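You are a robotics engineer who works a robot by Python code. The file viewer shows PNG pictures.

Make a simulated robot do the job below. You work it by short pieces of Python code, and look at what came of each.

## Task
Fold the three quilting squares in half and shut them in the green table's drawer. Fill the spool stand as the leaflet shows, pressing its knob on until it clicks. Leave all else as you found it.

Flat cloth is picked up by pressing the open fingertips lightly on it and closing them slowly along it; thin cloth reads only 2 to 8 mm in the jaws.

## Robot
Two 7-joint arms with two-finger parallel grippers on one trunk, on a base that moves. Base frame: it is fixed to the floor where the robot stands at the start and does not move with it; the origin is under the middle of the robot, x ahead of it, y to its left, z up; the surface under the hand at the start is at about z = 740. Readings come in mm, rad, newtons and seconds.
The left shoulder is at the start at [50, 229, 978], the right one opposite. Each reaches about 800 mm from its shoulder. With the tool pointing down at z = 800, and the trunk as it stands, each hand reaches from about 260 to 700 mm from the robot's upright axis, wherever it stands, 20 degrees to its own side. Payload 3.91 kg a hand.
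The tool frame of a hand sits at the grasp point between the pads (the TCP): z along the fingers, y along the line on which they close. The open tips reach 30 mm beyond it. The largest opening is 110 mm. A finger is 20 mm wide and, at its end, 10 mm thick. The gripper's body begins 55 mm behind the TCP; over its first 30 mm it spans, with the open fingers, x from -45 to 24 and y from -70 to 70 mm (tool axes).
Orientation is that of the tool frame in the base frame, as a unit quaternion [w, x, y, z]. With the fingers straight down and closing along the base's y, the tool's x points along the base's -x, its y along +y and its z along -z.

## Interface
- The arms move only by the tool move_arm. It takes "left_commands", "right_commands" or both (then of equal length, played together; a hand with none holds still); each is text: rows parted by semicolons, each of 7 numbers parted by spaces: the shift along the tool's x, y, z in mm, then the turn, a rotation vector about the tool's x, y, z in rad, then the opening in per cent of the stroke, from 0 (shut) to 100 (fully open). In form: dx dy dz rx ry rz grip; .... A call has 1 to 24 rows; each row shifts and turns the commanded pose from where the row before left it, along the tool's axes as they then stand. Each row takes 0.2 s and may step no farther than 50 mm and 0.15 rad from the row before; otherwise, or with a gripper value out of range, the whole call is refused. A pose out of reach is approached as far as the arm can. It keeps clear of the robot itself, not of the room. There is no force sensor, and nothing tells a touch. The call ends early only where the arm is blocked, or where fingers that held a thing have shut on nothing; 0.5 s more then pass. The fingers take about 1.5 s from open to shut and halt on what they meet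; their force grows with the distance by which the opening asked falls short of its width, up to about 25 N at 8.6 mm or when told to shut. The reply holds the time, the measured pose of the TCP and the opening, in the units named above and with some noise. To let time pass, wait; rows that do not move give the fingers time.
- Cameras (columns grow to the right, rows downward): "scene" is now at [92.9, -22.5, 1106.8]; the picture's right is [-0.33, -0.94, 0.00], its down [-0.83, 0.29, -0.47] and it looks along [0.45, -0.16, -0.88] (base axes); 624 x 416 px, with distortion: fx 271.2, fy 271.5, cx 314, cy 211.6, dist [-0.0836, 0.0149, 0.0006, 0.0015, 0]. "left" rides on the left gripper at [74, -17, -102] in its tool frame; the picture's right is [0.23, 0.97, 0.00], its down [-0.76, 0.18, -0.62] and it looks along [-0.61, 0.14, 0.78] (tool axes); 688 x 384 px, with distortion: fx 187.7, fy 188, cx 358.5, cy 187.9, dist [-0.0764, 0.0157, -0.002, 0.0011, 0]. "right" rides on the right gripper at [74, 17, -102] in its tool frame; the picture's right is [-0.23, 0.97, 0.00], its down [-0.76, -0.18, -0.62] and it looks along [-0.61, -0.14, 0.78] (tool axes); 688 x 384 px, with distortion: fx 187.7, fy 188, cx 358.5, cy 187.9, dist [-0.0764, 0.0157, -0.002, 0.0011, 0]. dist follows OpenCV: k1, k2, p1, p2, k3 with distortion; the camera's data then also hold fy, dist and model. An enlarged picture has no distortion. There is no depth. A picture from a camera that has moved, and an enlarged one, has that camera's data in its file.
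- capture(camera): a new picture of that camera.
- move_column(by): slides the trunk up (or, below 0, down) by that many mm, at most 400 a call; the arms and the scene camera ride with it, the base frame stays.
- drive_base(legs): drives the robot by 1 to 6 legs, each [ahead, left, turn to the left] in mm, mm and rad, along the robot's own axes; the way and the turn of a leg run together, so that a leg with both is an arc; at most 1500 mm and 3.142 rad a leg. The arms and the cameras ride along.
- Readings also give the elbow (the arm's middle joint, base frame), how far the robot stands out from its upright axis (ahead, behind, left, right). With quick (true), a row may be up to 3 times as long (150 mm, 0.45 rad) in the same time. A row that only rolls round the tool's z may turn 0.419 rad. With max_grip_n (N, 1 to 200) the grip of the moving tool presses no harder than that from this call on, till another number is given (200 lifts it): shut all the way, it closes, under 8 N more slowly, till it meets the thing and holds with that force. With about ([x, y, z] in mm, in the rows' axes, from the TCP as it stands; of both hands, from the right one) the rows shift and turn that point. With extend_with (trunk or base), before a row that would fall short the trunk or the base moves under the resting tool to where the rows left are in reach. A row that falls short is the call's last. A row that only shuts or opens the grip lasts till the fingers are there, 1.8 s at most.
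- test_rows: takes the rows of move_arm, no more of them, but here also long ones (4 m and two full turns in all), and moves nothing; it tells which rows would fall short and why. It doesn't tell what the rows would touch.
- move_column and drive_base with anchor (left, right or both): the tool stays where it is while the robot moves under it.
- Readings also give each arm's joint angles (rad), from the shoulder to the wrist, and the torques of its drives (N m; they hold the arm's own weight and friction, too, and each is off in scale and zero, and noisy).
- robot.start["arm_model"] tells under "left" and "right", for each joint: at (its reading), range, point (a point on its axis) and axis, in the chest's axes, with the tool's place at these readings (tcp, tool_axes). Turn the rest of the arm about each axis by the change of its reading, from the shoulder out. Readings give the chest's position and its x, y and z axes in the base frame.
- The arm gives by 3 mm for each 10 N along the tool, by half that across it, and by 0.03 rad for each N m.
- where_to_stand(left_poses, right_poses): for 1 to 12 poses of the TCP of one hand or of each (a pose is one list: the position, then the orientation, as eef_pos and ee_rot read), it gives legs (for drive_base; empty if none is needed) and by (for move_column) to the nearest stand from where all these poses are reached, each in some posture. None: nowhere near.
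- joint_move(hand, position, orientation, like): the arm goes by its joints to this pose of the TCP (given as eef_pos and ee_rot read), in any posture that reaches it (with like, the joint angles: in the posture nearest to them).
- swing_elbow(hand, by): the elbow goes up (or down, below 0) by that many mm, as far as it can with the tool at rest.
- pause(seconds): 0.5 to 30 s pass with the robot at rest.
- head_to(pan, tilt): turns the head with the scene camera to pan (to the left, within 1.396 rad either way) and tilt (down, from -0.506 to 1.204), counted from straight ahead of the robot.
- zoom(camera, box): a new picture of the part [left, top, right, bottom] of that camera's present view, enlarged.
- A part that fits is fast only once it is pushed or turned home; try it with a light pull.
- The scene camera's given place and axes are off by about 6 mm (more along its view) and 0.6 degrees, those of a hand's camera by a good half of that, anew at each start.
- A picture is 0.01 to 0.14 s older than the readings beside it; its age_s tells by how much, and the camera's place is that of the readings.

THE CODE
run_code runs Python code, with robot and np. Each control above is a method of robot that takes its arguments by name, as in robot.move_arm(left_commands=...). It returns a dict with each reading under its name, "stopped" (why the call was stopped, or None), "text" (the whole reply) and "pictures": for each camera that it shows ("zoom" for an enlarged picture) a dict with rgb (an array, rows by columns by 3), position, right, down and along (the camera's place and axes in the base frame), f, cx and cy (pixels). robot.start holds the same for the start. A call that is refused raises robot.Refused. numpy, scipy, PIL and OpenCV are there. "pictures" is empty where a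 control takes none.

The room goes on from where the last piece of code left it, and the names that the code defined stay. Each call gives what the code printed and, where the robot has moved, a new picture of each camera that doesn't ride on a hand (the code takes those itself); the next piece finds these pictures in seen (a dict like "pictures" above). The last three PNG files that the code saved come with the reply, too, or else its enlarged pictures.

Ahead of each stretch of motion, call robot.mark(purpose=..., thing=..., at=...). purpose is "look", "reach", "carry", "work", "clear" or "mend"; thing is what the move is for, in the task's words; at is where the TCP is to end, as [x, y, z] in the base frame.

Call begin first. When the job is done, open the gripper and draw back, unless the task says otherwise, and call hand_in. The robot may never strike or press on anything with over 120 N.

Request:
begin()

```text
The code runs in /workdir/runs/start0.
time: 0.0
left_eef_pos: [461.0, 86.1, 883.2]
left_ee_rot: [-0.001, -0.003, 1.0, 0.004]
left_opening: 110.0
left_joint angles: [1.773, 0.471, -1.538, 1.635, 1.759, -1.689, 1.183]
left_joint torques: [14.62, -2.36, 6.78, -0.09, 0.32, 0.22, 0.03]
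left_elbow: [328.9, 351.9, 1035.9]
right_eef_pos: [355.5, -225.5, 863.4]
right_ee_rot: [0.004, 0.003, 1.0, 0.0]
right_opening: 110.0
right_joint angles: [1.754, 1.058, -1.503, 2.197, -1.37, 1.698, -1.979]
right_joint torques: [5.82, -1.45, 4.26, -1.05, -0.03, -0.02, 0.0]
right_elbow: [216.0, -489.0, 1010.0]
trunk travel left (down, up): [-198.0, 305.0]
robot x, y, heading: [1.6, -1.5, 0.001]
stands out: [510.0, 300.0, 410.0, 550.0]
chest position: [-0.1, -0.0, 978.2]
chest axes: [[1.0, 0.0, 0.0], [0.0, 1.0, 0.0], [0.0, 0.0, 1.0]]
head pan, tilt: [-0.34, 1.077]
at 0 s; pictures: scene
```

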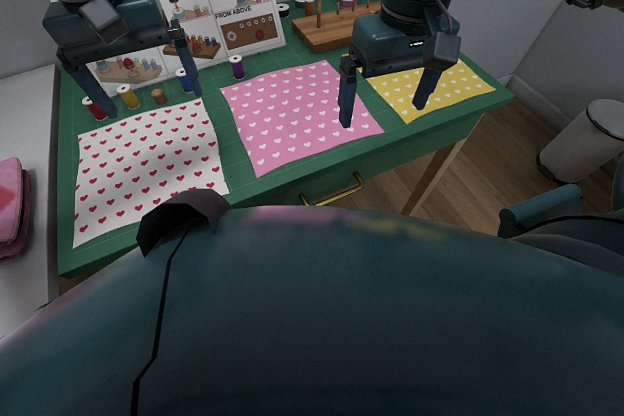

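```python
import numpy as np, cv2
from PIL import Image
print(robot.start.keys())
print(robot.start['arm_model'])
def save(p,name,scale=1):
    im=Image.fromarray(p['rgb'])
    if scale!=1: im=im.resize((int(im.width*scale),int(im.height*scale)),Image.LANCZOS)
    im.save(name)
for c in ['scene','left','right']:
    r=robot.capture(camera=c)
    p=r['pictures'][c]
    print(c,{k:v for k,v in p.items() if k!='rgb'})
    save(p,c+'.png',2)
print(r['text'])
```

```text
dict_keys(['stopped', 'text', 'time', 'left_eef_pos', 'left_ee_rot', 'left_opening', 'left_joint angles', 'left_joint torques', 'left_elbow', 'right_eef_pos', 'right_ee_rot', 'right_opening', 'right_joint angles', 'right_joint torques', 'right_elbow', 'trunk travel left (down, up)', 'robot x, y, heading', 'stands out', 'chest position', 'chest axes', 'head pan, tilt', 'pictures', 'arm_model'])
{'left': {'at': [1.77291, 0.47211, -1.53781, 1.63572, 1.75894, -1.68965, 1.18351], 'range': [[-1.15192, 2.96706], [-0.40143, 2.56563], [-2.56563, 2.56563], [0.03491, 2.51327], [-2.86234, 2.86234], [-2.00713, 2.00713], [-3.00197, 3.00197]], 'point': [[50.0, 164.6, 0.0], [50.0, 229.0, 0.0], [131.1, 271.3, 16.6], [329.2, 352.2, 57.9], [383.8, 272.0, 72.4], [461.5, 84.7, 95.1], [461.4, 85.1, 40.1]], 'axis': [[0.0, -1.0, 0.0], [-0.2008, 0.0, 0.9796], [-0.8725, -0.4547, -0.1788], [0.2153, -0.0293, -0.9761], [-0.381, 0.9178, -0.1116], [-0.9235, -0.3835, -0.0006], [0.0021, -0.0067, 1.0]], 'slides': [False, False, False, False, False, False, False], 'tcp': [461.1, 86.0, -94.9], 'tool_axes': [[-1.0, -0.0064, 0.0021], [-0.0064, 1.0, 0.0067], [-0.0021, 0.0067, -1.0]]}, 'right': {'at': [1.75371, 1.05767, -1.50238, 2.19685, -1.37078, 1.69821, -1.97973], 'range': [[-1.15192, 2.96706], [-0.40143, 2.56563], [-2.56563, 2.56563], [0.03491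, 2.51327], [-2.86234, 2.86234], [-2.00713, 2.00713], [-3.00197, 3.00197]], 'point': [[50.0, -164.6, 0.0], [50.0, -229.0, 0.0], [94.9, -310.0, 8.3], [216.5, -489.3, 32.2], [272.5, -410.6, 48.8], [354.1, -225.4, 75.3], [354.5, -225.5, 20.3]], 'axis': [[0.0, -1.0, 0.0], [0.1819, 0.0, -0.9833], [0.4827, -0.8712, 0.0893], [-0.24, -0.0335, 0.9702], [0.3996, 0.9074, 0.1302], [-0.9147, 0.404, -0.0075], [0.0082, -0.0002, -1.0]], 'slides': [False, False, False, False, False, False, False], 'tcp': [355.6, -225.5, -114.7], 'tool_axes': [[-0.9999, 0.0069, -0.0082], [0.0069, 1.0, -0.0001], [0.0082, -0.0002, -1.0]]}}
scene {'position': array([  92.9,  -22.5, 1106.8]), 'right': array([-0.3334, -0.9428,  0.    ]), 'down': array([-0.8303,  0.2936, -0.4738]), 'along': array([ 0.4466, -0.158 , -0.8807]), 'f': 271.2, 'cx': 314.0, 'cy': 211.6, 'fy': 271.5, 'dist': array([-0.0836,  0.0149,  0.0006,  0.0015,  0.    ]), 'model': 'radial', 'age_s': 0.043}
left {'position': array([388. ,  68.1, 985.5]), 'right': array([-0.2332,  0.9725,  0.0063]), 'down': array([0.7614, 0.1786, 0.6232]), 'along': array([ 0.6049,  0.1501, -0.7821]), 'f': 187.7, 'cx': 358.5, 'cy': 187.9, 'fy': 188.0, 'dist': array([-0.0764,  0.0157, -0.002 ,  0.0011,  0.    ]), 'model': 'radial', 'age_s': 0.029}
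right {'position': array([ 281.1, -206.9,  963.4]), 'right': array([0.2341, 0.9722, 0.0013]), 'down': array([ 0.7548, -0.1826,  0.6301]), 'along': array([ 0.6128, -0.1465, -0.7766]), 'f': 187.7, 'cx': 358.5, 'cy': 187.9, 'fy': 188.0, 'dist': array([-0.0764,  0.0157, -0.002 ,  0.0011,  0.    ]), 'model': 'radial', 'age_s': 0.032}
taken
at 0 s; pictures: scene.png, left.png, right.png
```

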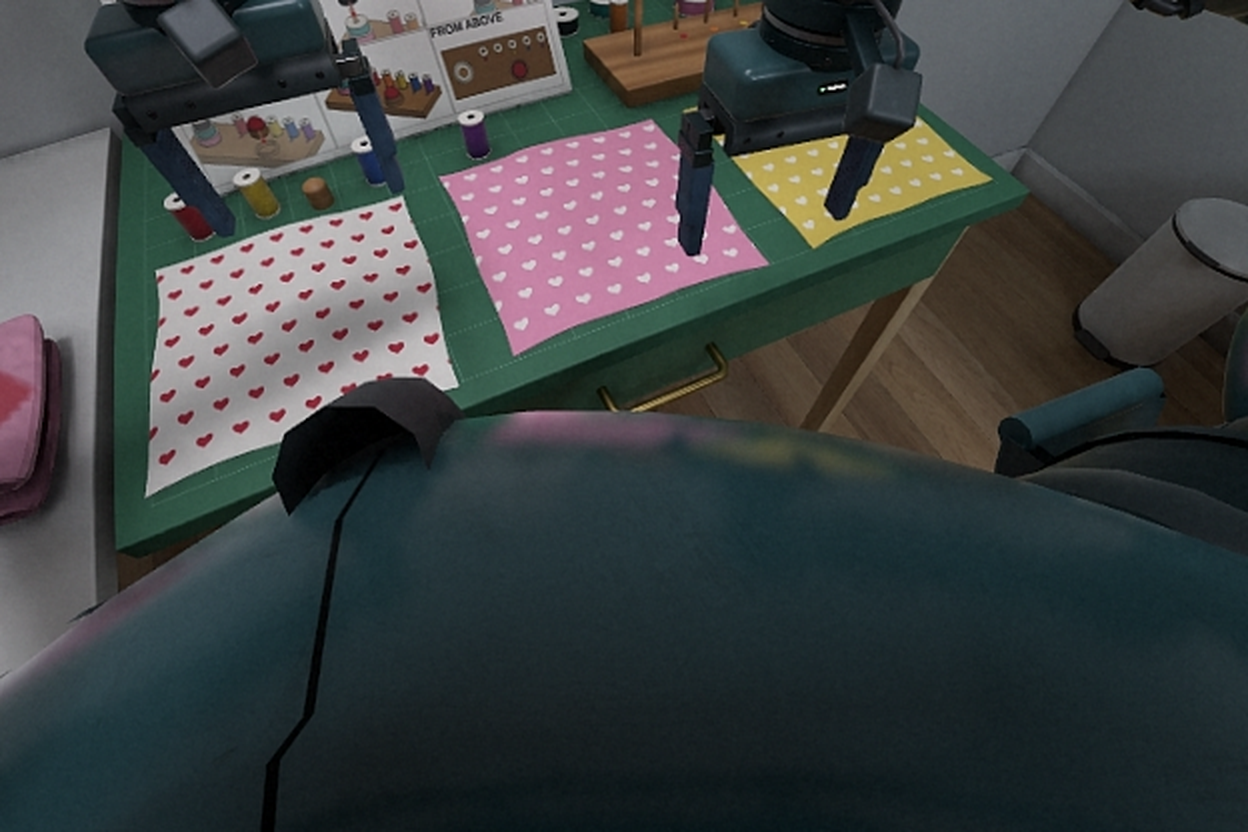

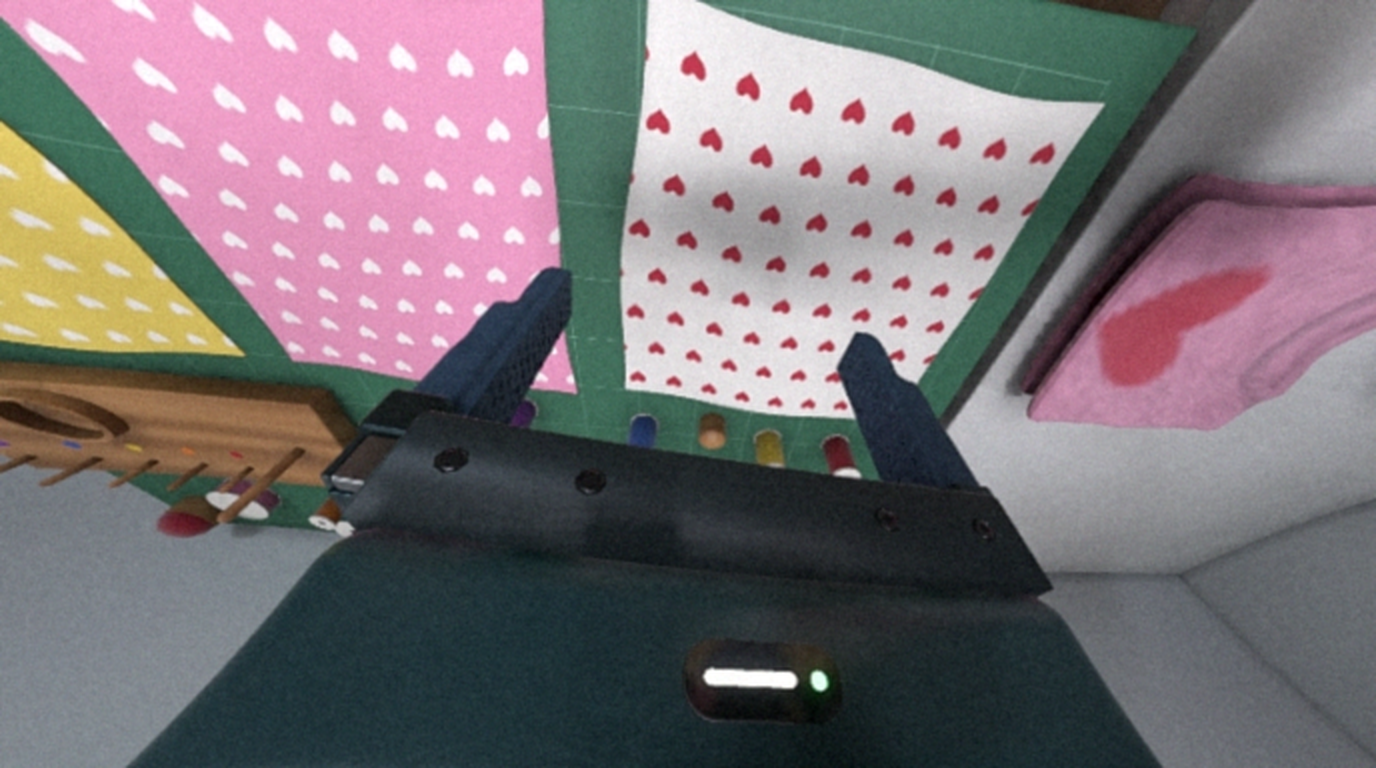

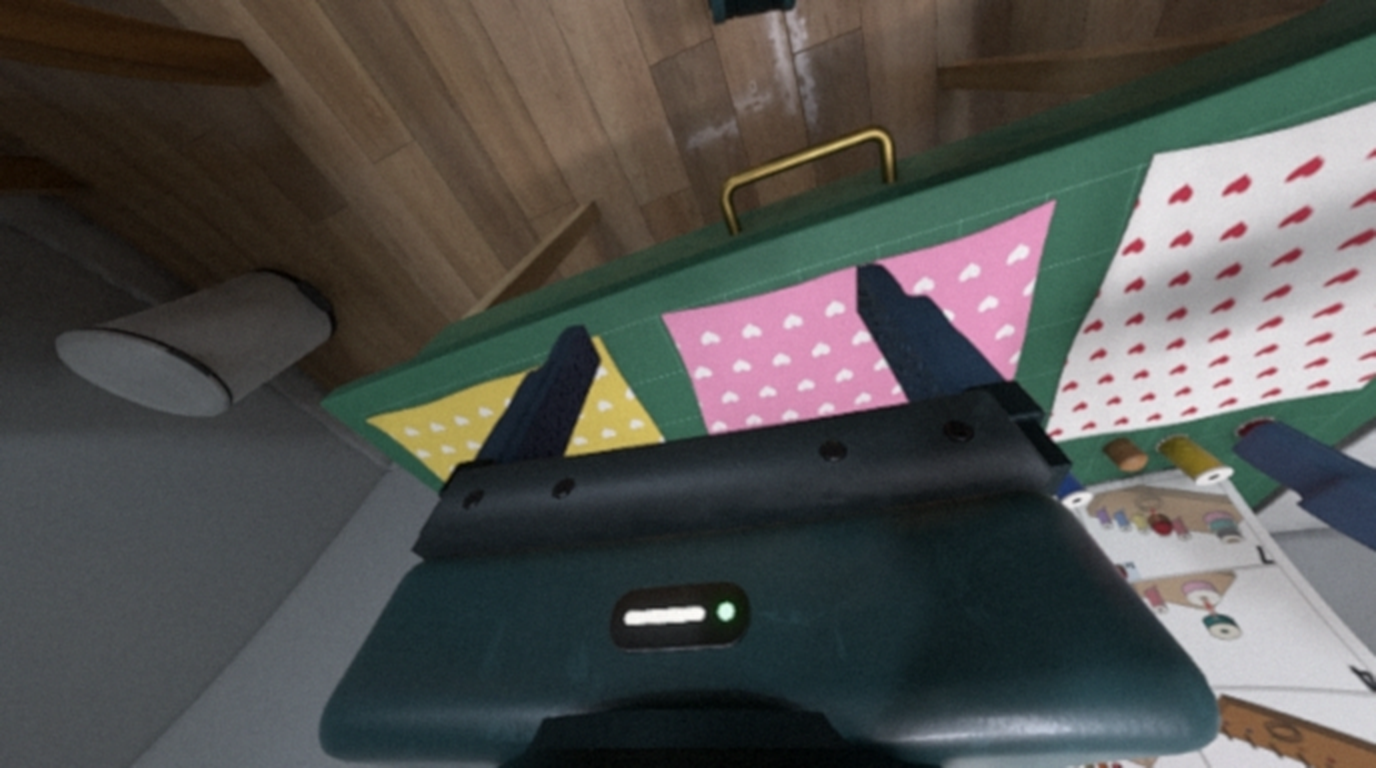

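```python
robot.mark(purpose="look",thing="leaflet and spool stand",at=[461,86,883])
r=robot.head_to(pan=-0.15,tilt=0.55)
print(r['text'])
p=robot.capture(camera='scene')['pictures']['scene']
print({k:v for k,v in p.items() if k!='rgb'})
save(p,'scene.png',2)
```

```text
time: 1.4
left_eef_pos: [461.0, 86.1, 883.2]
left_ee_rot: [-0.001, -0.003, 1.0, 0.004]
left_opening: 110.0
left_joint angles: [1.773, 0.471, -1.538, 1.635, 1.759, -1.689, 1.183]
left_joint torques: [14.64, -2.47, 6.88, -0.34, 0.33, 0.26, 0.04]
left_elbow: [328.9, 351.9, 1035.9]
right_eef_pos: [355.5, -225.5, 863.4]
right_ee_rot: [0.004, 0.003, 1.0, 0.0]
right_opening: 110.0
right_joint angles: [1.754, 1.058, -1.503, 2.197, -1.37, 1.698, -1.979]
right_joint torques: [5.87, -1.17, 4.1, -1.12, -0.01, -0.02, -0.03]
right_elbow: [216.0, -489.0, 1010.0]
trunk travel left (down, up): [-198.0, 305.0]
robot x, y, heading: [1.6, -1.5, 0.001]
stands out: [510.0, 300.0, 410.0, 550.0]
chest position: [-0.1, -0.0, 978.2]
chest axes: [[1.0, 0.0, 0.0], [0.0, 1.0, 0.0], [0.0, 0.0, 1.0]]
head pan, tilt: [-0.152, 0.55]
{'position': array([ 123. ,  -14.3, 1150.5]), 'right': array([-0.1504, -0.9886,  0.    ]), 'down': array([-0.5172,  0.0787, -0.8522]), 'along': array([ 0.8425, -0.1282, -0.5231]), 'f': 271.2, 'cx': 314.0, 'cy': 211.6, 'fy': 271.5, 'dist': array([-0.0836,  0.0149,  0.0006,  0.0015,  0.    ]), 'model': 'radial', 'age_s': 0.032}
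at 1 s; pictures: scene, scene.png
```

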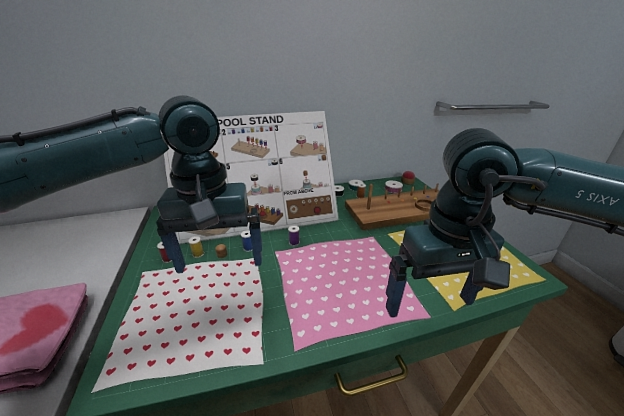

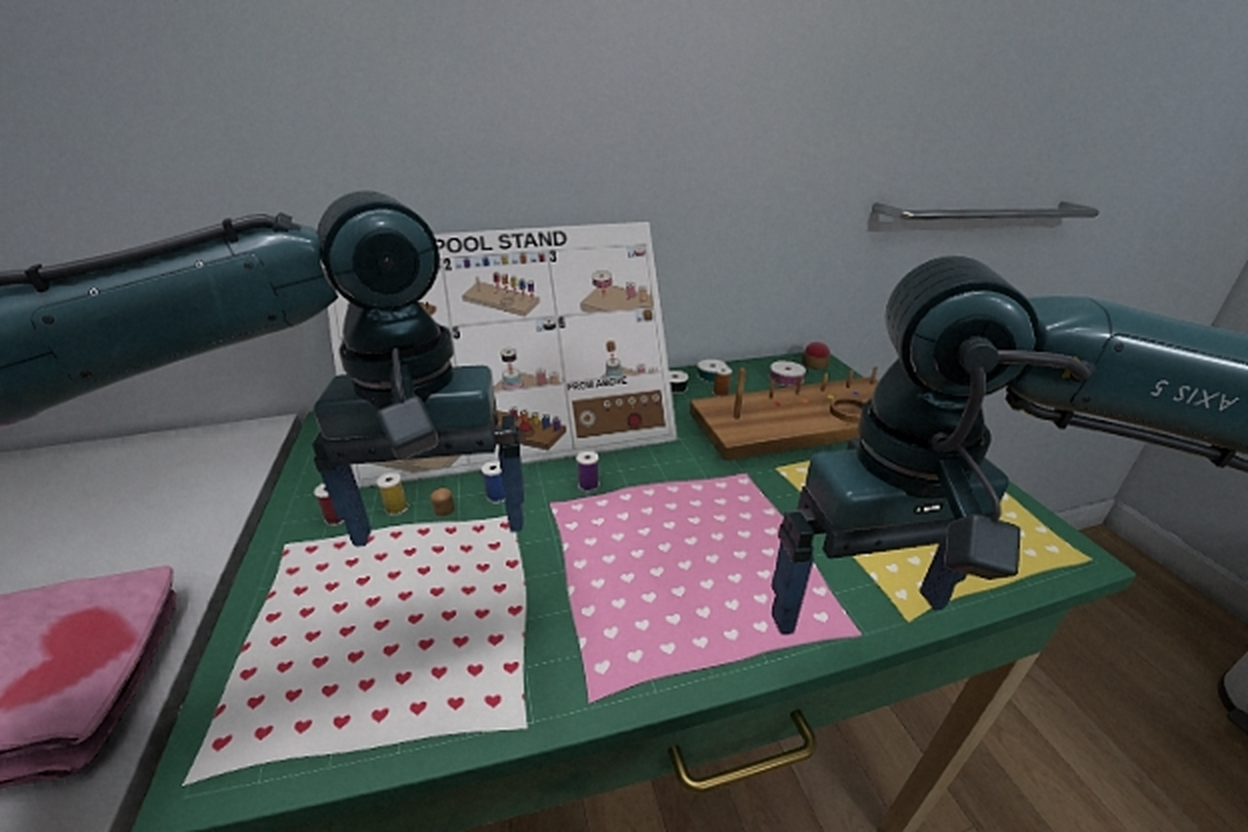

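```python
def zoom(cam,box,name=None):
    r=robot.zoom(camera=cam,box=box)
    p=r['pictures']['zoom']
    if name: save(p,name)
    return p
S1=p
z1=zoom('scene',[200,105,350,245],'z1.png')
z2=zoom('scene',[325,155,465,245],'z2.png')
z3=zoom('scene',[140,200,320,280],'z3.png')
print({k:v for k,v in z1.items() if k!='rgb'},z1['rgb'].shape,z2['rgb'].shape,z3['rgb'].shape)
```

```text
{'position': array([ 123. ,  -14.3, 1150.5]), 'right': array([-0.1504, -0.9886,  0.    ]), 'down': array([-0.5172,  0.0787, -0.8522]), 'along': array([ 0.8425, -0.1282, -0.5231]), 'f': 781.0, 'cx': 428.7, 'cy': 316.0, 'age_s': 0.032} (414, 624, 3) (414, 624, 3) (414, 624, 3)
at 1 s; pictures: z1.png, z2.png, z3.png
```

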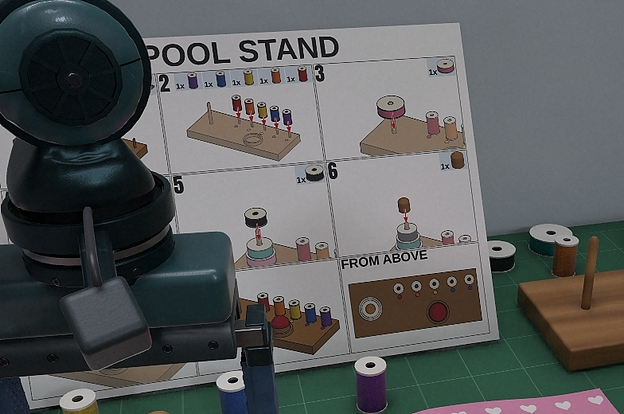

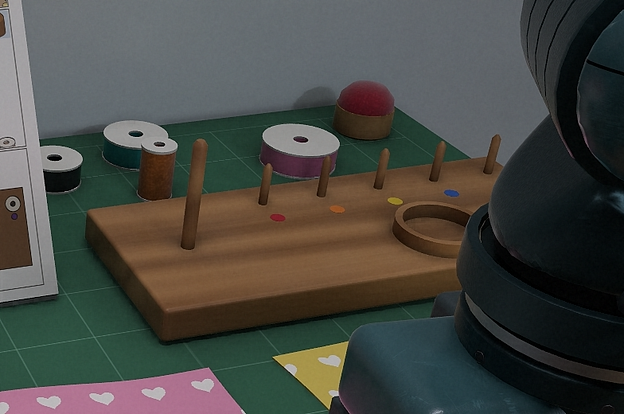

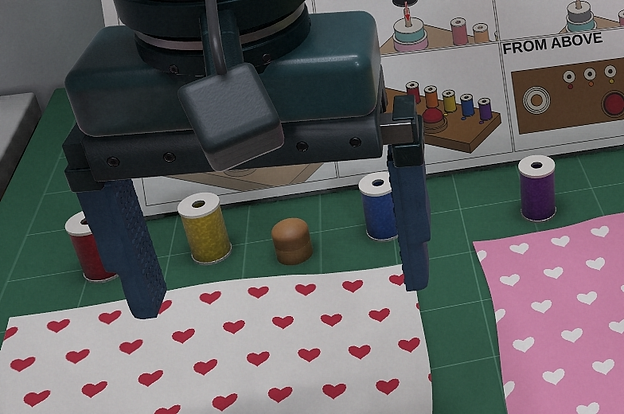

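```python
z1=zoom('scene',[218,118,296,168],'z1.png')
z2=zoom('scene',[262,118,340,200],'z2.png')
z3=zoom('scene',[240,175,340,230],'z3.png')
```

```text
at 1 s; pictures: z1.png, z2.png, z3.png
```

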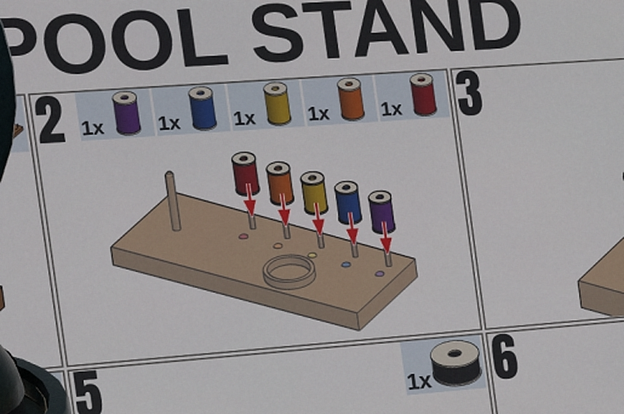

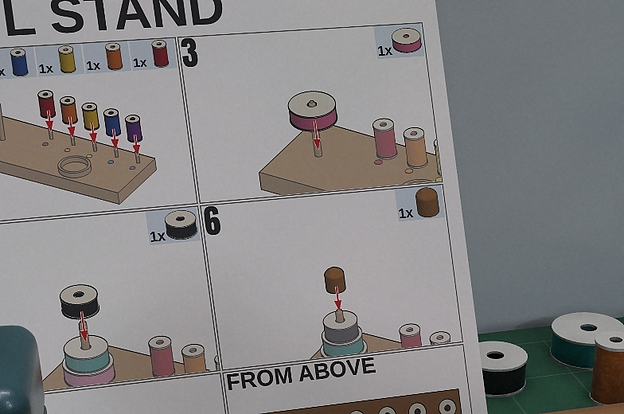

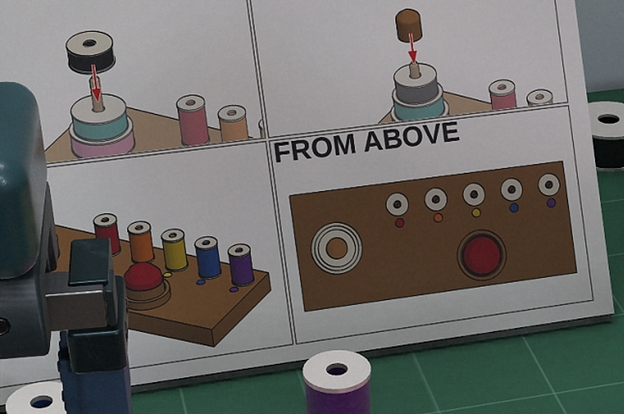

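```python
from scipy.spatial.transform import Rotation as Rot
def ray(p,u,v):
    f=p['f']; fy=p.get('fy',f)
    if p.get('dist') is not None:
        K=np.array([[f,0,p['cx']],[0,fy,p['cy']],[0,0,1.]])
        xy=cv2.undistortPointsIter(np.array([[[u,v]]],float),K,np.array(p['dist'],float),None,None,(cv2.TERM_CRITERIA_COUNT|cv2.TERM_CRITERIA_EPS,100,1e-9))[0,0]
    else: xy=np.array([(u-p['cx'])/f,(v-p['cy'])/fy])
    d=np.array(p['right'])*xy[0]+np.array(p['down'])*xy[1]+np.array(p['along'])
    return np.array(p['position'],float),d/np.linalg.norm(d)
def onz(p,u,v,z=740):
    o,d=ray(p,u,v); return o+d*(z-o[2])/d[2]
def proj(p,P):
    P=np.atleast_2d(np.array(P,float))-np.array(p['position'])
    X=np.stack([P@p['right'],P@p['down'],P@p['along']],1)
    x=X[:,0]/X[:,2]; y=X[:,1]/X[:,2]
    if p.get('dist') is not None:
        k1,k2,p1,p2,k3=p['dist']; r2=x*x+y*y; rad=1+k1*r2+k2*r2**2+k3*r2**3
        x,y=x*rad+2*p1*x*y+p2*(r2+2*x*x), y*rad+p1*(r2+2*y*y)+2*p2*x*y
    return np.stack([p['cx']+p['f']*x,p['cy']+p.get('fy',p['f'])*y],1)
def tri(rays):
    A=np.zeros((3,3));b=np.zeros(3)
    for o,d in rays:
        M=np.eye(3)-np.outer(d,d);A+=M;b+=M@o
    P=np.linalg.solve(A,b)
    return P,[float(np.linalg.norm(np.cross(P-o,d))) for o,d in rays]
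def ortho(p,x0,x1,y0,y1,z=740,s=1.5,name=None,grid=50):
    # up = +x, left=+y
    H=int((x1-x0)*s);W=int((y1-y0)*s)
    xs=x1-(np.arange(H)+.5)/s; ys=y1-(np.arange(W)+.5)/s
    X,Y=np.meshgrid(xs,ys,indexing='ij')
    P=np.stack([X.ravel(),Y.ravel(),np.full(X.size,z)],1)
    uv=proj(p,P).astype(np.float32)
    dep=(P-p['position'])@p['along']
    Q=P-p['position']; rr=np.hypot(Q@p['right'],Q@p['down'])/np.maximum(dep,1e-6)
    uv[(dep<=0)|(rr>3.0)]=-10
    im=cv2.remap(p['rgb'],uv[:,0].reshape(H,W),uv[:,1].reshape(H,W),cv2.INTER_CUBIC)
    im=np.ascontiguousarray(im)
    if grid:
        ov=im.copy()
        for x in np.arange(np.ceil(x0/grid)*grid,x1,grid):
            v=int((x1-x)*s); cv2.line(ov,(0,v),(W,v),(0,255,255),1); cv2.putText(im,str(int(x)),(2,v-2),0,.4,(255,255,0),1); cv2.putText(ov,str(int(x)),(2,v-2),0,.4,(255,255,0),1)
        for y in np.arange(np.ceil(y0/grid)*grid,y1,grid):
            u=int((y1-y)*s); cv2.line(ov,(u,0),(u,H),(0,255,255),1); cv2.putText(im,str(int(y)),(u+2,12),0,.4,(255,255,0),1); cv2.putText(ov,str(int(y)),(u+2,12),0,.4,(255,255,0),1)
        im=cv2.addWeighted(im,.65,ov,.35,0)
    if name: Image.fromarray(im).save(name)
    return im
S0=robot.start['pictures']['scene']
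L0=robot.capture(camera='left')['pictures']['left']
R0=robot.capture(camera='right')['pictures']['right']
ortho(S1,250,950,-700,300,name='o1.png',s=1.3)
ortho(S0,250,950,-700,300,name='o2.png',s=1.3)
ortho(L0,250,950,-700,300,name='o3.png',s=1.3)
for nm,(a,b,c,d) in {'white NR':((527,728),(458,386),None,(1154,155)),'white NL':((184,784),(146,496),(1104,102),None),'pink NL':((589,702),(514,355),None,(1056,200)),'pink NR':((861,634),(768,264),None,(663,314)),'pinkFL':((551,503),(441,177),(577,394),None),'pinkFR':((747,475),(652,120),(291,360),None),'whiteFR':((511,517),(402,196),(626,388),(1050,440)),'yel NL':((911,621),(814,248),None,(597,336)),'yel NR':((1092,561),(992,180),None,(367,419)),'table NR':((1135,575),(1030,193),None,(322,403)),'handleL':((692,785),(612,412),None,(884,134)),'handleR':((810,750),(723,373),None,(728,186))}.items():
    rs=[ray(p,q[0]/2-.25,q[1]/2-.25) for p,q in zip([S1,S0,L0,R0],[a,b,c,d]) if q]
    P,e=tri(rs)
    print(nm,P.round(),np.round(e,1),[onz(p,q[0]/2-.25,q[1]/2-.25)[:2].round() for p,q in zip([S1,S0,L0,R0],[a,b,c,d]) if q])
```

```text
white NR [364.  31. 729.] [2.7 0.7 2. ] [array([355.,  29.]), array([357.,  30.]), array([362.,  21.])]
white NL [339. 277. 745.] [1.3 1.2 0.2] [array([340., 280.]), array([343., 281.]), array([338., 281.])]
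pink NL [378. -20. 731.] [2.2 0.6 1.7] [array([370., -20.]), array([372., -20.]), array([376., -26.])]
pink NR [ 404. -275.  727.] [0.2 1.3 1.2] [array([ 395., -267.]), array([ 394., -266.]), array([ 396., -272.])]
pinkFL [624.   1. 740.] [1.5 0.5 1.2] [array([622.,   2.]), array([624.,   0.]), array([625.,  -0.])]
pinkFR [ 639. -243.  743.] [1.9 1.3 3.2] [array([ 640., -244.]), array([ 641., -245.]), array([ 647., -252.])]
whiteFR [611.  44. 737.] [4.8 1.  2.8 1.8] [array([604.,  48.]), array([609.,  44.]), array([608.,  42.]), array([608.,  40.])]
yel NL [ 409. -330.  727.] [1.  1.9 0.8] [array([ 400., -321.]), array([ 399., -317.]), array([ 402., -324.])]
yel NR [ 420. -543.  755.] [1.  2.7 2.1] [array([ 433., -563.]), array([ 431., -560.]), array([ 432., -571.])]
table NR [ 404. -592.  740.] [1.8 3.  2.2] [array([ 406., -593.]), array([ 401., -588.]), array([ 406., -597.])]
handleL [336. -97. 655.] [5.4 5.3 0.9] [array([296., -86.]), array([293., -80.]), array([ 321., -128.])]
handleR [ 346. -214.  650.] [1.4 1.  0.5] [array([ 305., -178.]), array([ 297., -176.]), array([ 328., -212.])]
at 1 s; pictures: o1.png, o2.png, o3.png
```

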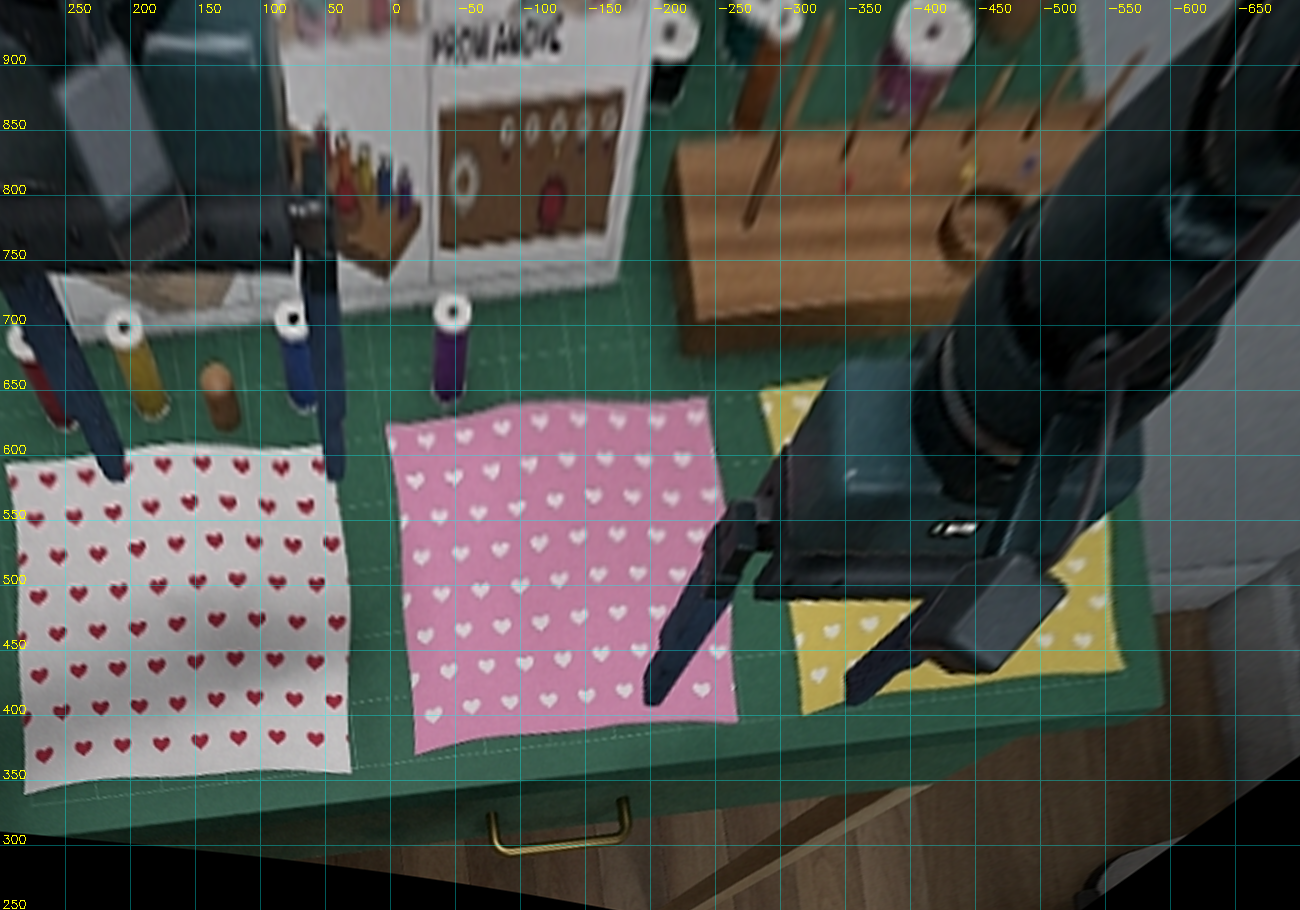

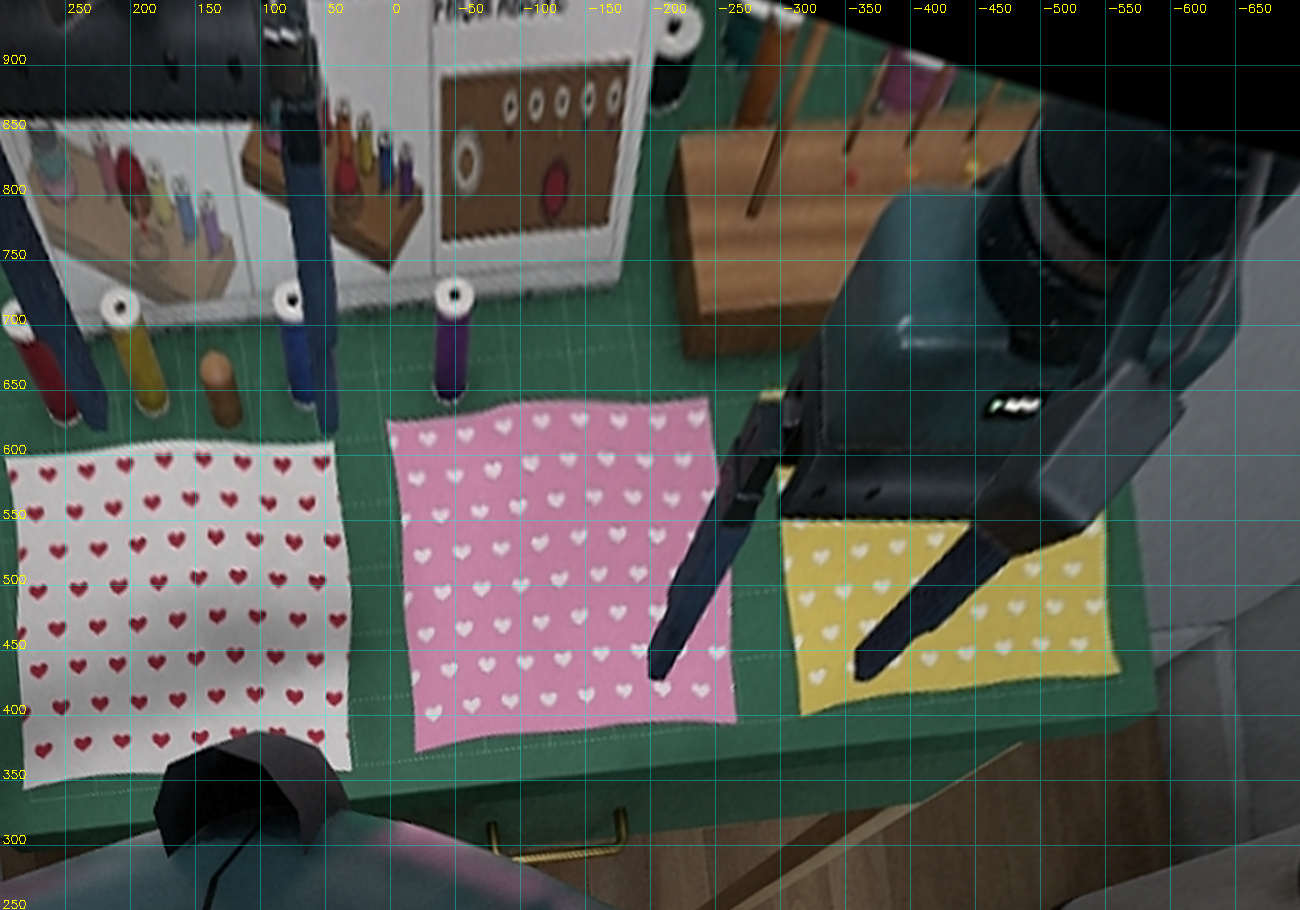

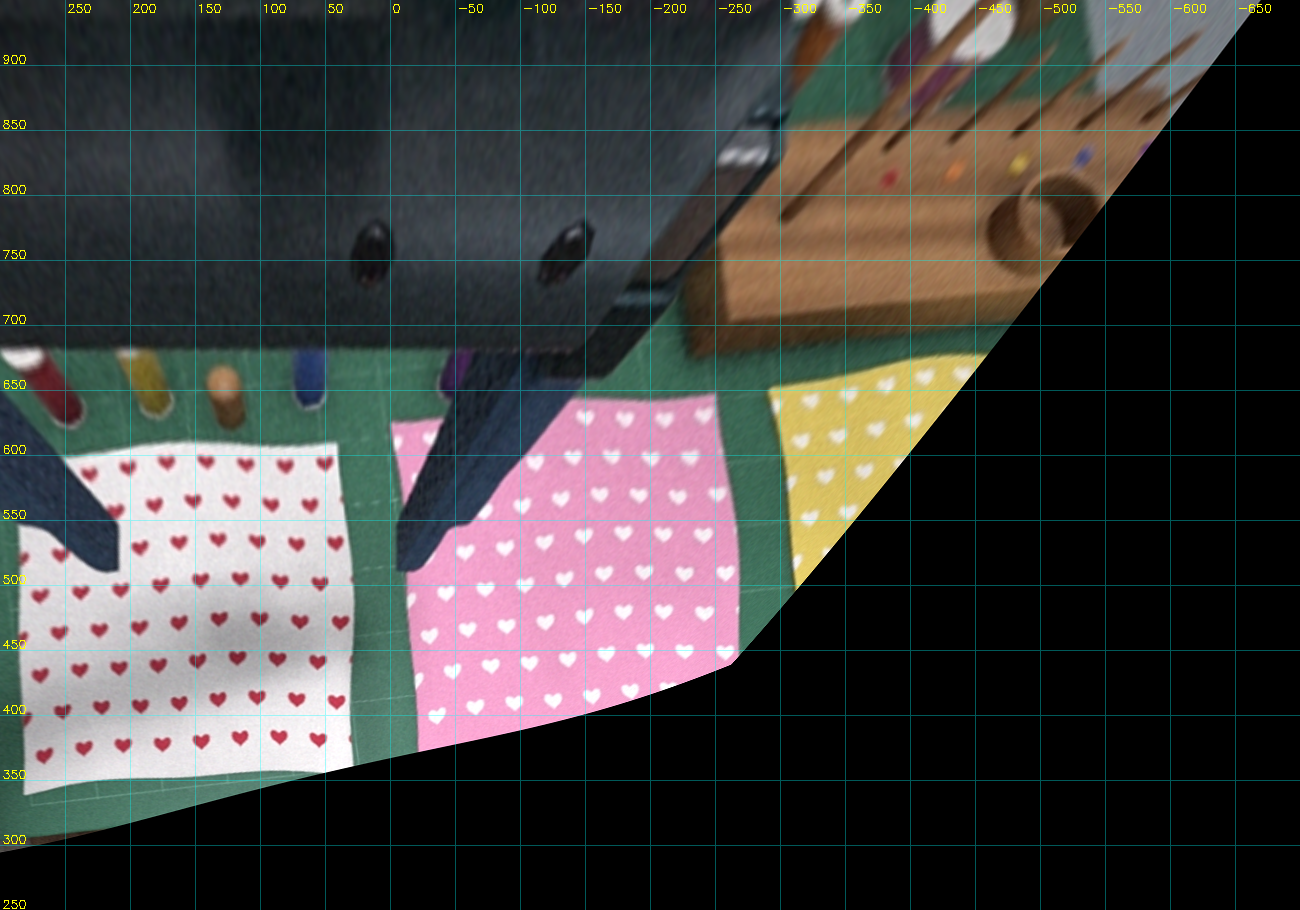

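```python
z1=zoom('scene',[130,290,590,416],'z1.png')
z2=zoom('right',[200,0,600,180],'z2.png')
im=S0['rgb'].astype(float); im=(255*(im/255)**0.6).astype(np.uint8)
Image.fromarray(im[90:300,0:624]).resize((624*2,210*2),Image.LANCZOS).save('z3.png')
for z in [0,100,200,300,400,500]:
    print(z,onz(R0,358,11,z).round(),onz(R0,396,5,z).round(),onz(S0,503,213,z).round(),onz(S0,578,187,z).round())
```

```text
0 [ 186. -185.    0.] [202. -40.   0.] [  345. -1073.     0.] [  331. -1579.     0.]
100 [ 196. -188.  100.] [210. -57. 100.] [ 322. -978.  100.] [  309. -1439.   100.]
200 [ 205. -190.  200.] [218. -74. 200.] [ 300. -883.  200.] [  288. -1298.   200.]
300 [ 215. -192.  300.] [226. -92. 300.] [ 277. -788.  300.] [  266. -1157.   300.]
400 [ 225. -194.  400.] [ 235. -109.  400.] [ 254. -694.  400.] [  245. -1017.   400.]
500 [ 235. -197.  500.] [ 243. -126.  500.] [ 231. -599.  500.] [ 223. -876.  500.]
at 1 s; pictures: z1.png, z2.png, z3.png
```

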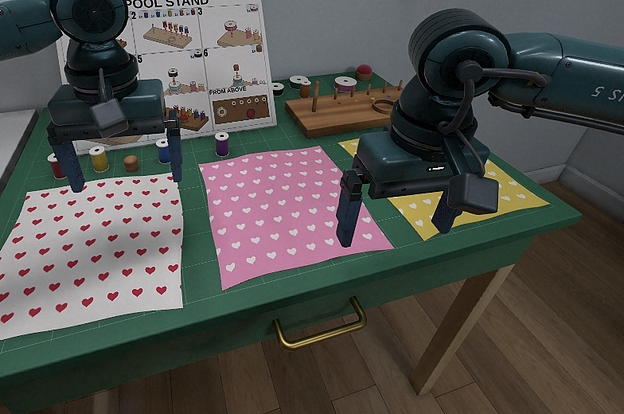

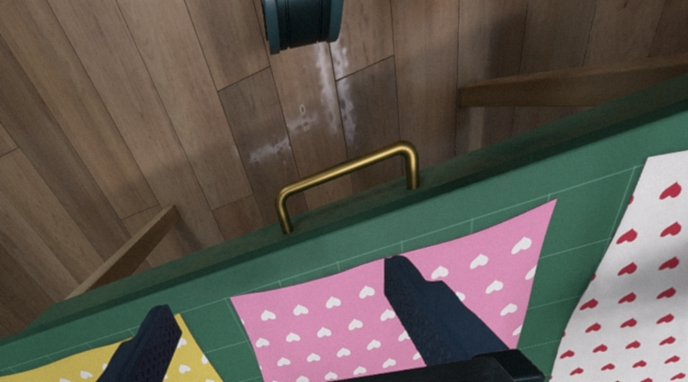

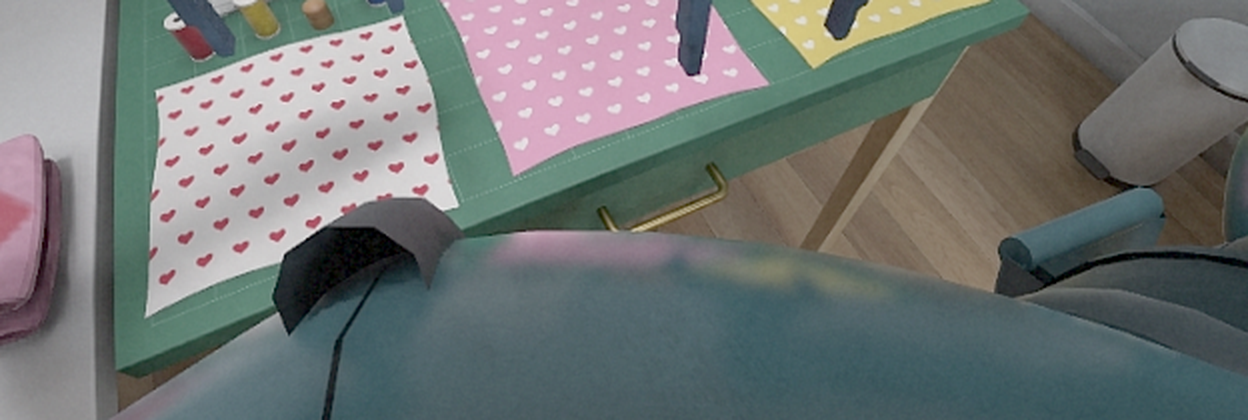

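```python
def gam(p,g=0.55):
    q=dict(p); q['rgb']=(255*(p['rgb']/255.)**g).astype(np.uint8); return q
za=zoom('scene',[180,330,400,416]); zb=zoom('scene',[380,270,580,400])
save(gam(za),'z1.png',1.6); save(gam(zb),'z2.png',1.6)
zc=zoom('right',[380,0,688,120]); save(gam(zc),'z3.png',1.6)
```

```text
at 1 s; pictures: z1.png, z2.png, z3.png
```

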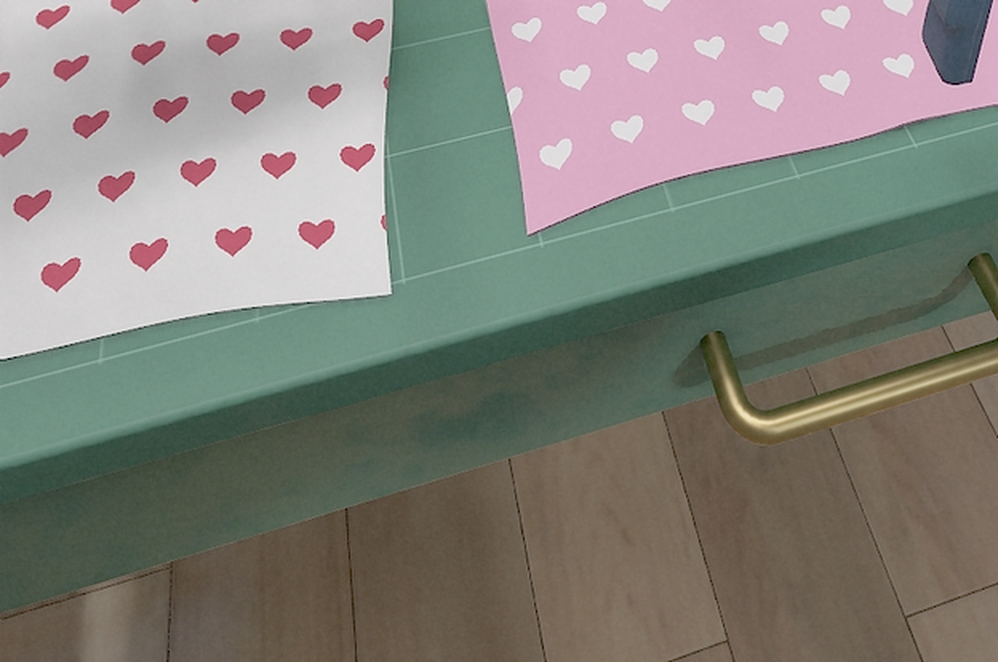

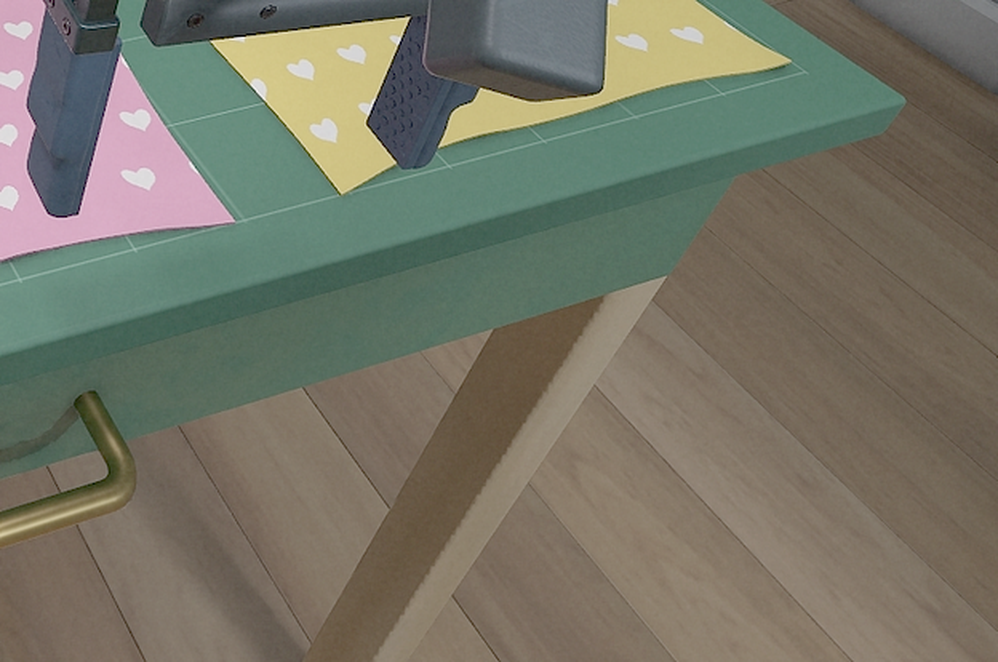

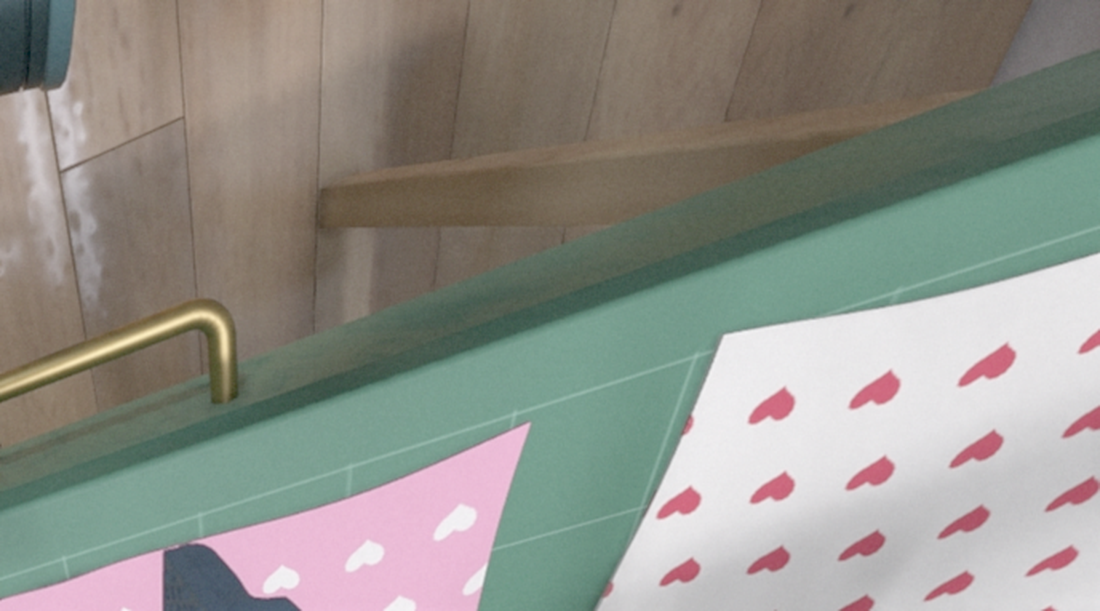

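```python
print('chair legs',onz(R0,135,35,0).round(),onz(R0,40,90,0).round(),'bin',onz(R0,160,155,0).round(),onz(S0,548,175,0).round())
print('table legs',onz(R0,296,104,0).round(),onz(R0,470,38,0).round())
ha=zoom('scene',[325,345,420,405]); hb=zoom('right',[345,50,465,125])
save(gam(ha,.7),'z1.png',1.5); save(gam(hb,.7),'z2.png',1.5)
hc=zoom('right',[0,0,330,200]); save(gam(hc,.6),'z3.png',1.5)
```

```text
chair legs [   17. -1115.     0.] [   82. -1767.     0.] bin [  500. -1527.     0.] [  448. -1470.     0.]
table legs [ 452. -564.    0.] [371. 251.   0.]
at 1 s; pictures: z1.png, z2.png, z3.png
```

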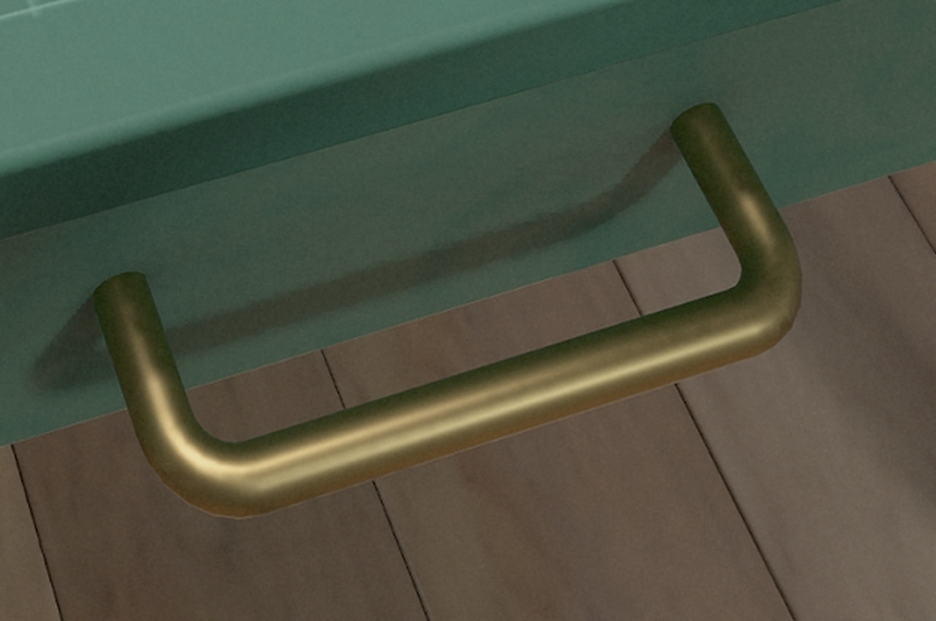

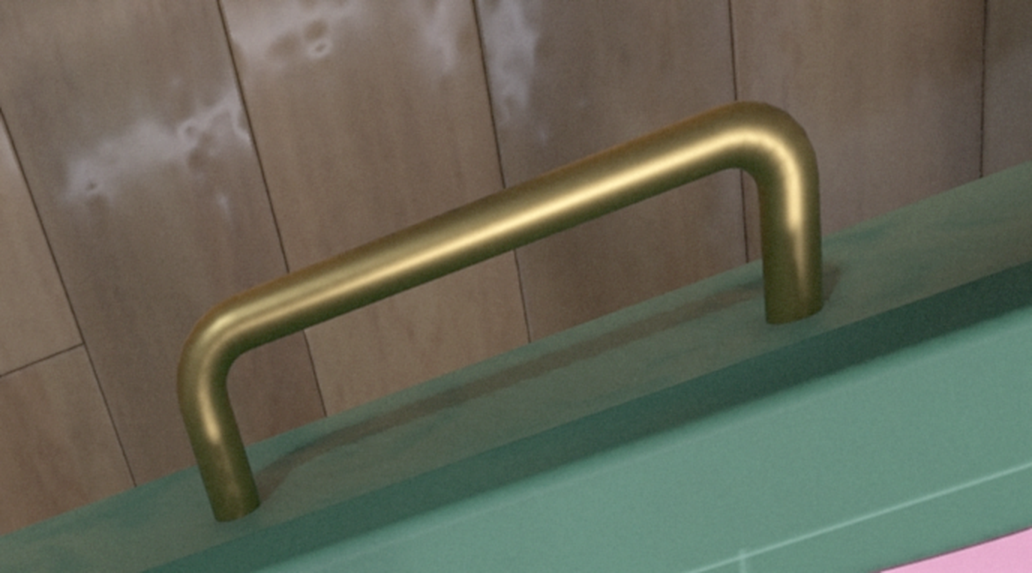

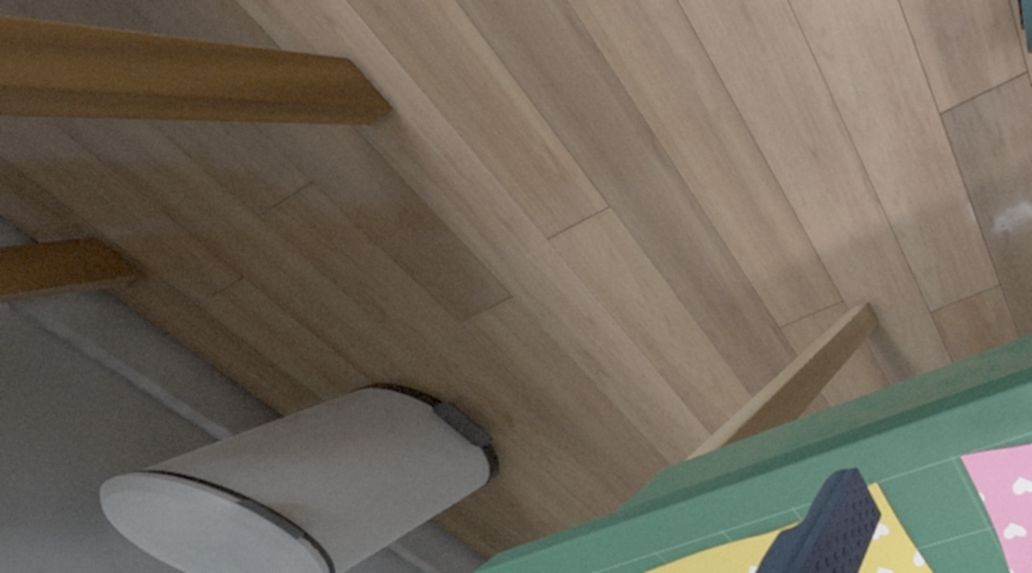

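```python
def T(pairs):
    P,e=tri([ray(p,u/s,v/s) for p,u,v,s in pairs]); return P.round(1),np.round(e,1)
print('rootL',T([(ha,121,290,1.5),(hb,794,310,1.5)]))
print('rootR',T([(ha,696,122,1.5),(hb,237,508,1.5)]))
print('cornerL',T([(ha,205,470,1.5),(hb,772,138,1.5)]))
print('cornerR',T([(ha,770,310,1.5),(hb,212,340,1.5)]))
# table front top edge
for u,v in [(130,828),(500,735),(800,660),(1135,575)]: print(onz(S1,u/2,v/2).round())
print(onz(L0,1196/2,32/2).round(),onz(R0,161,201).round(),onz(R0,688,18).round())
```

```text
rootL (array([368.1, -92.4, 651.1]), array([2.2, 2.2]))
rootR (array([ 382.8, -216. ,  648. ]), array([1.2, 1.2]))
cornerL (array([334.4, -99.7, 654.1]), array([2.5, 2.5]))
cornerR (array([ 346. , -214.2,  649.1]), array([1.5, 1.5]))
[313. 303. 740.]
[352.  50. 740.]
[ 379. -202.  740.]
[ 406. -592.  740.]
[305. 302. 740.] [ 405. -596.  740.] [336.  87. 740.]
at 1 s; pictures: none, as the robot has not moved
```

```python
robot.mark(purpose="look",thing="room beside the green table",at=[461,86,883])
r=robot.head_to(pan=1.15,tilt=0.7)
S2=robot.capture(camera='scene')['pictures']['scene']
save(gam(S2,.7),'scene.png',2)
ortho(gam(S2,.7),-600,900,100,1500,z=740,s=.6,name='o1.png',grid=100);
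```

```text
at 3 s; pictures: scene, scene.png, o1.png
```

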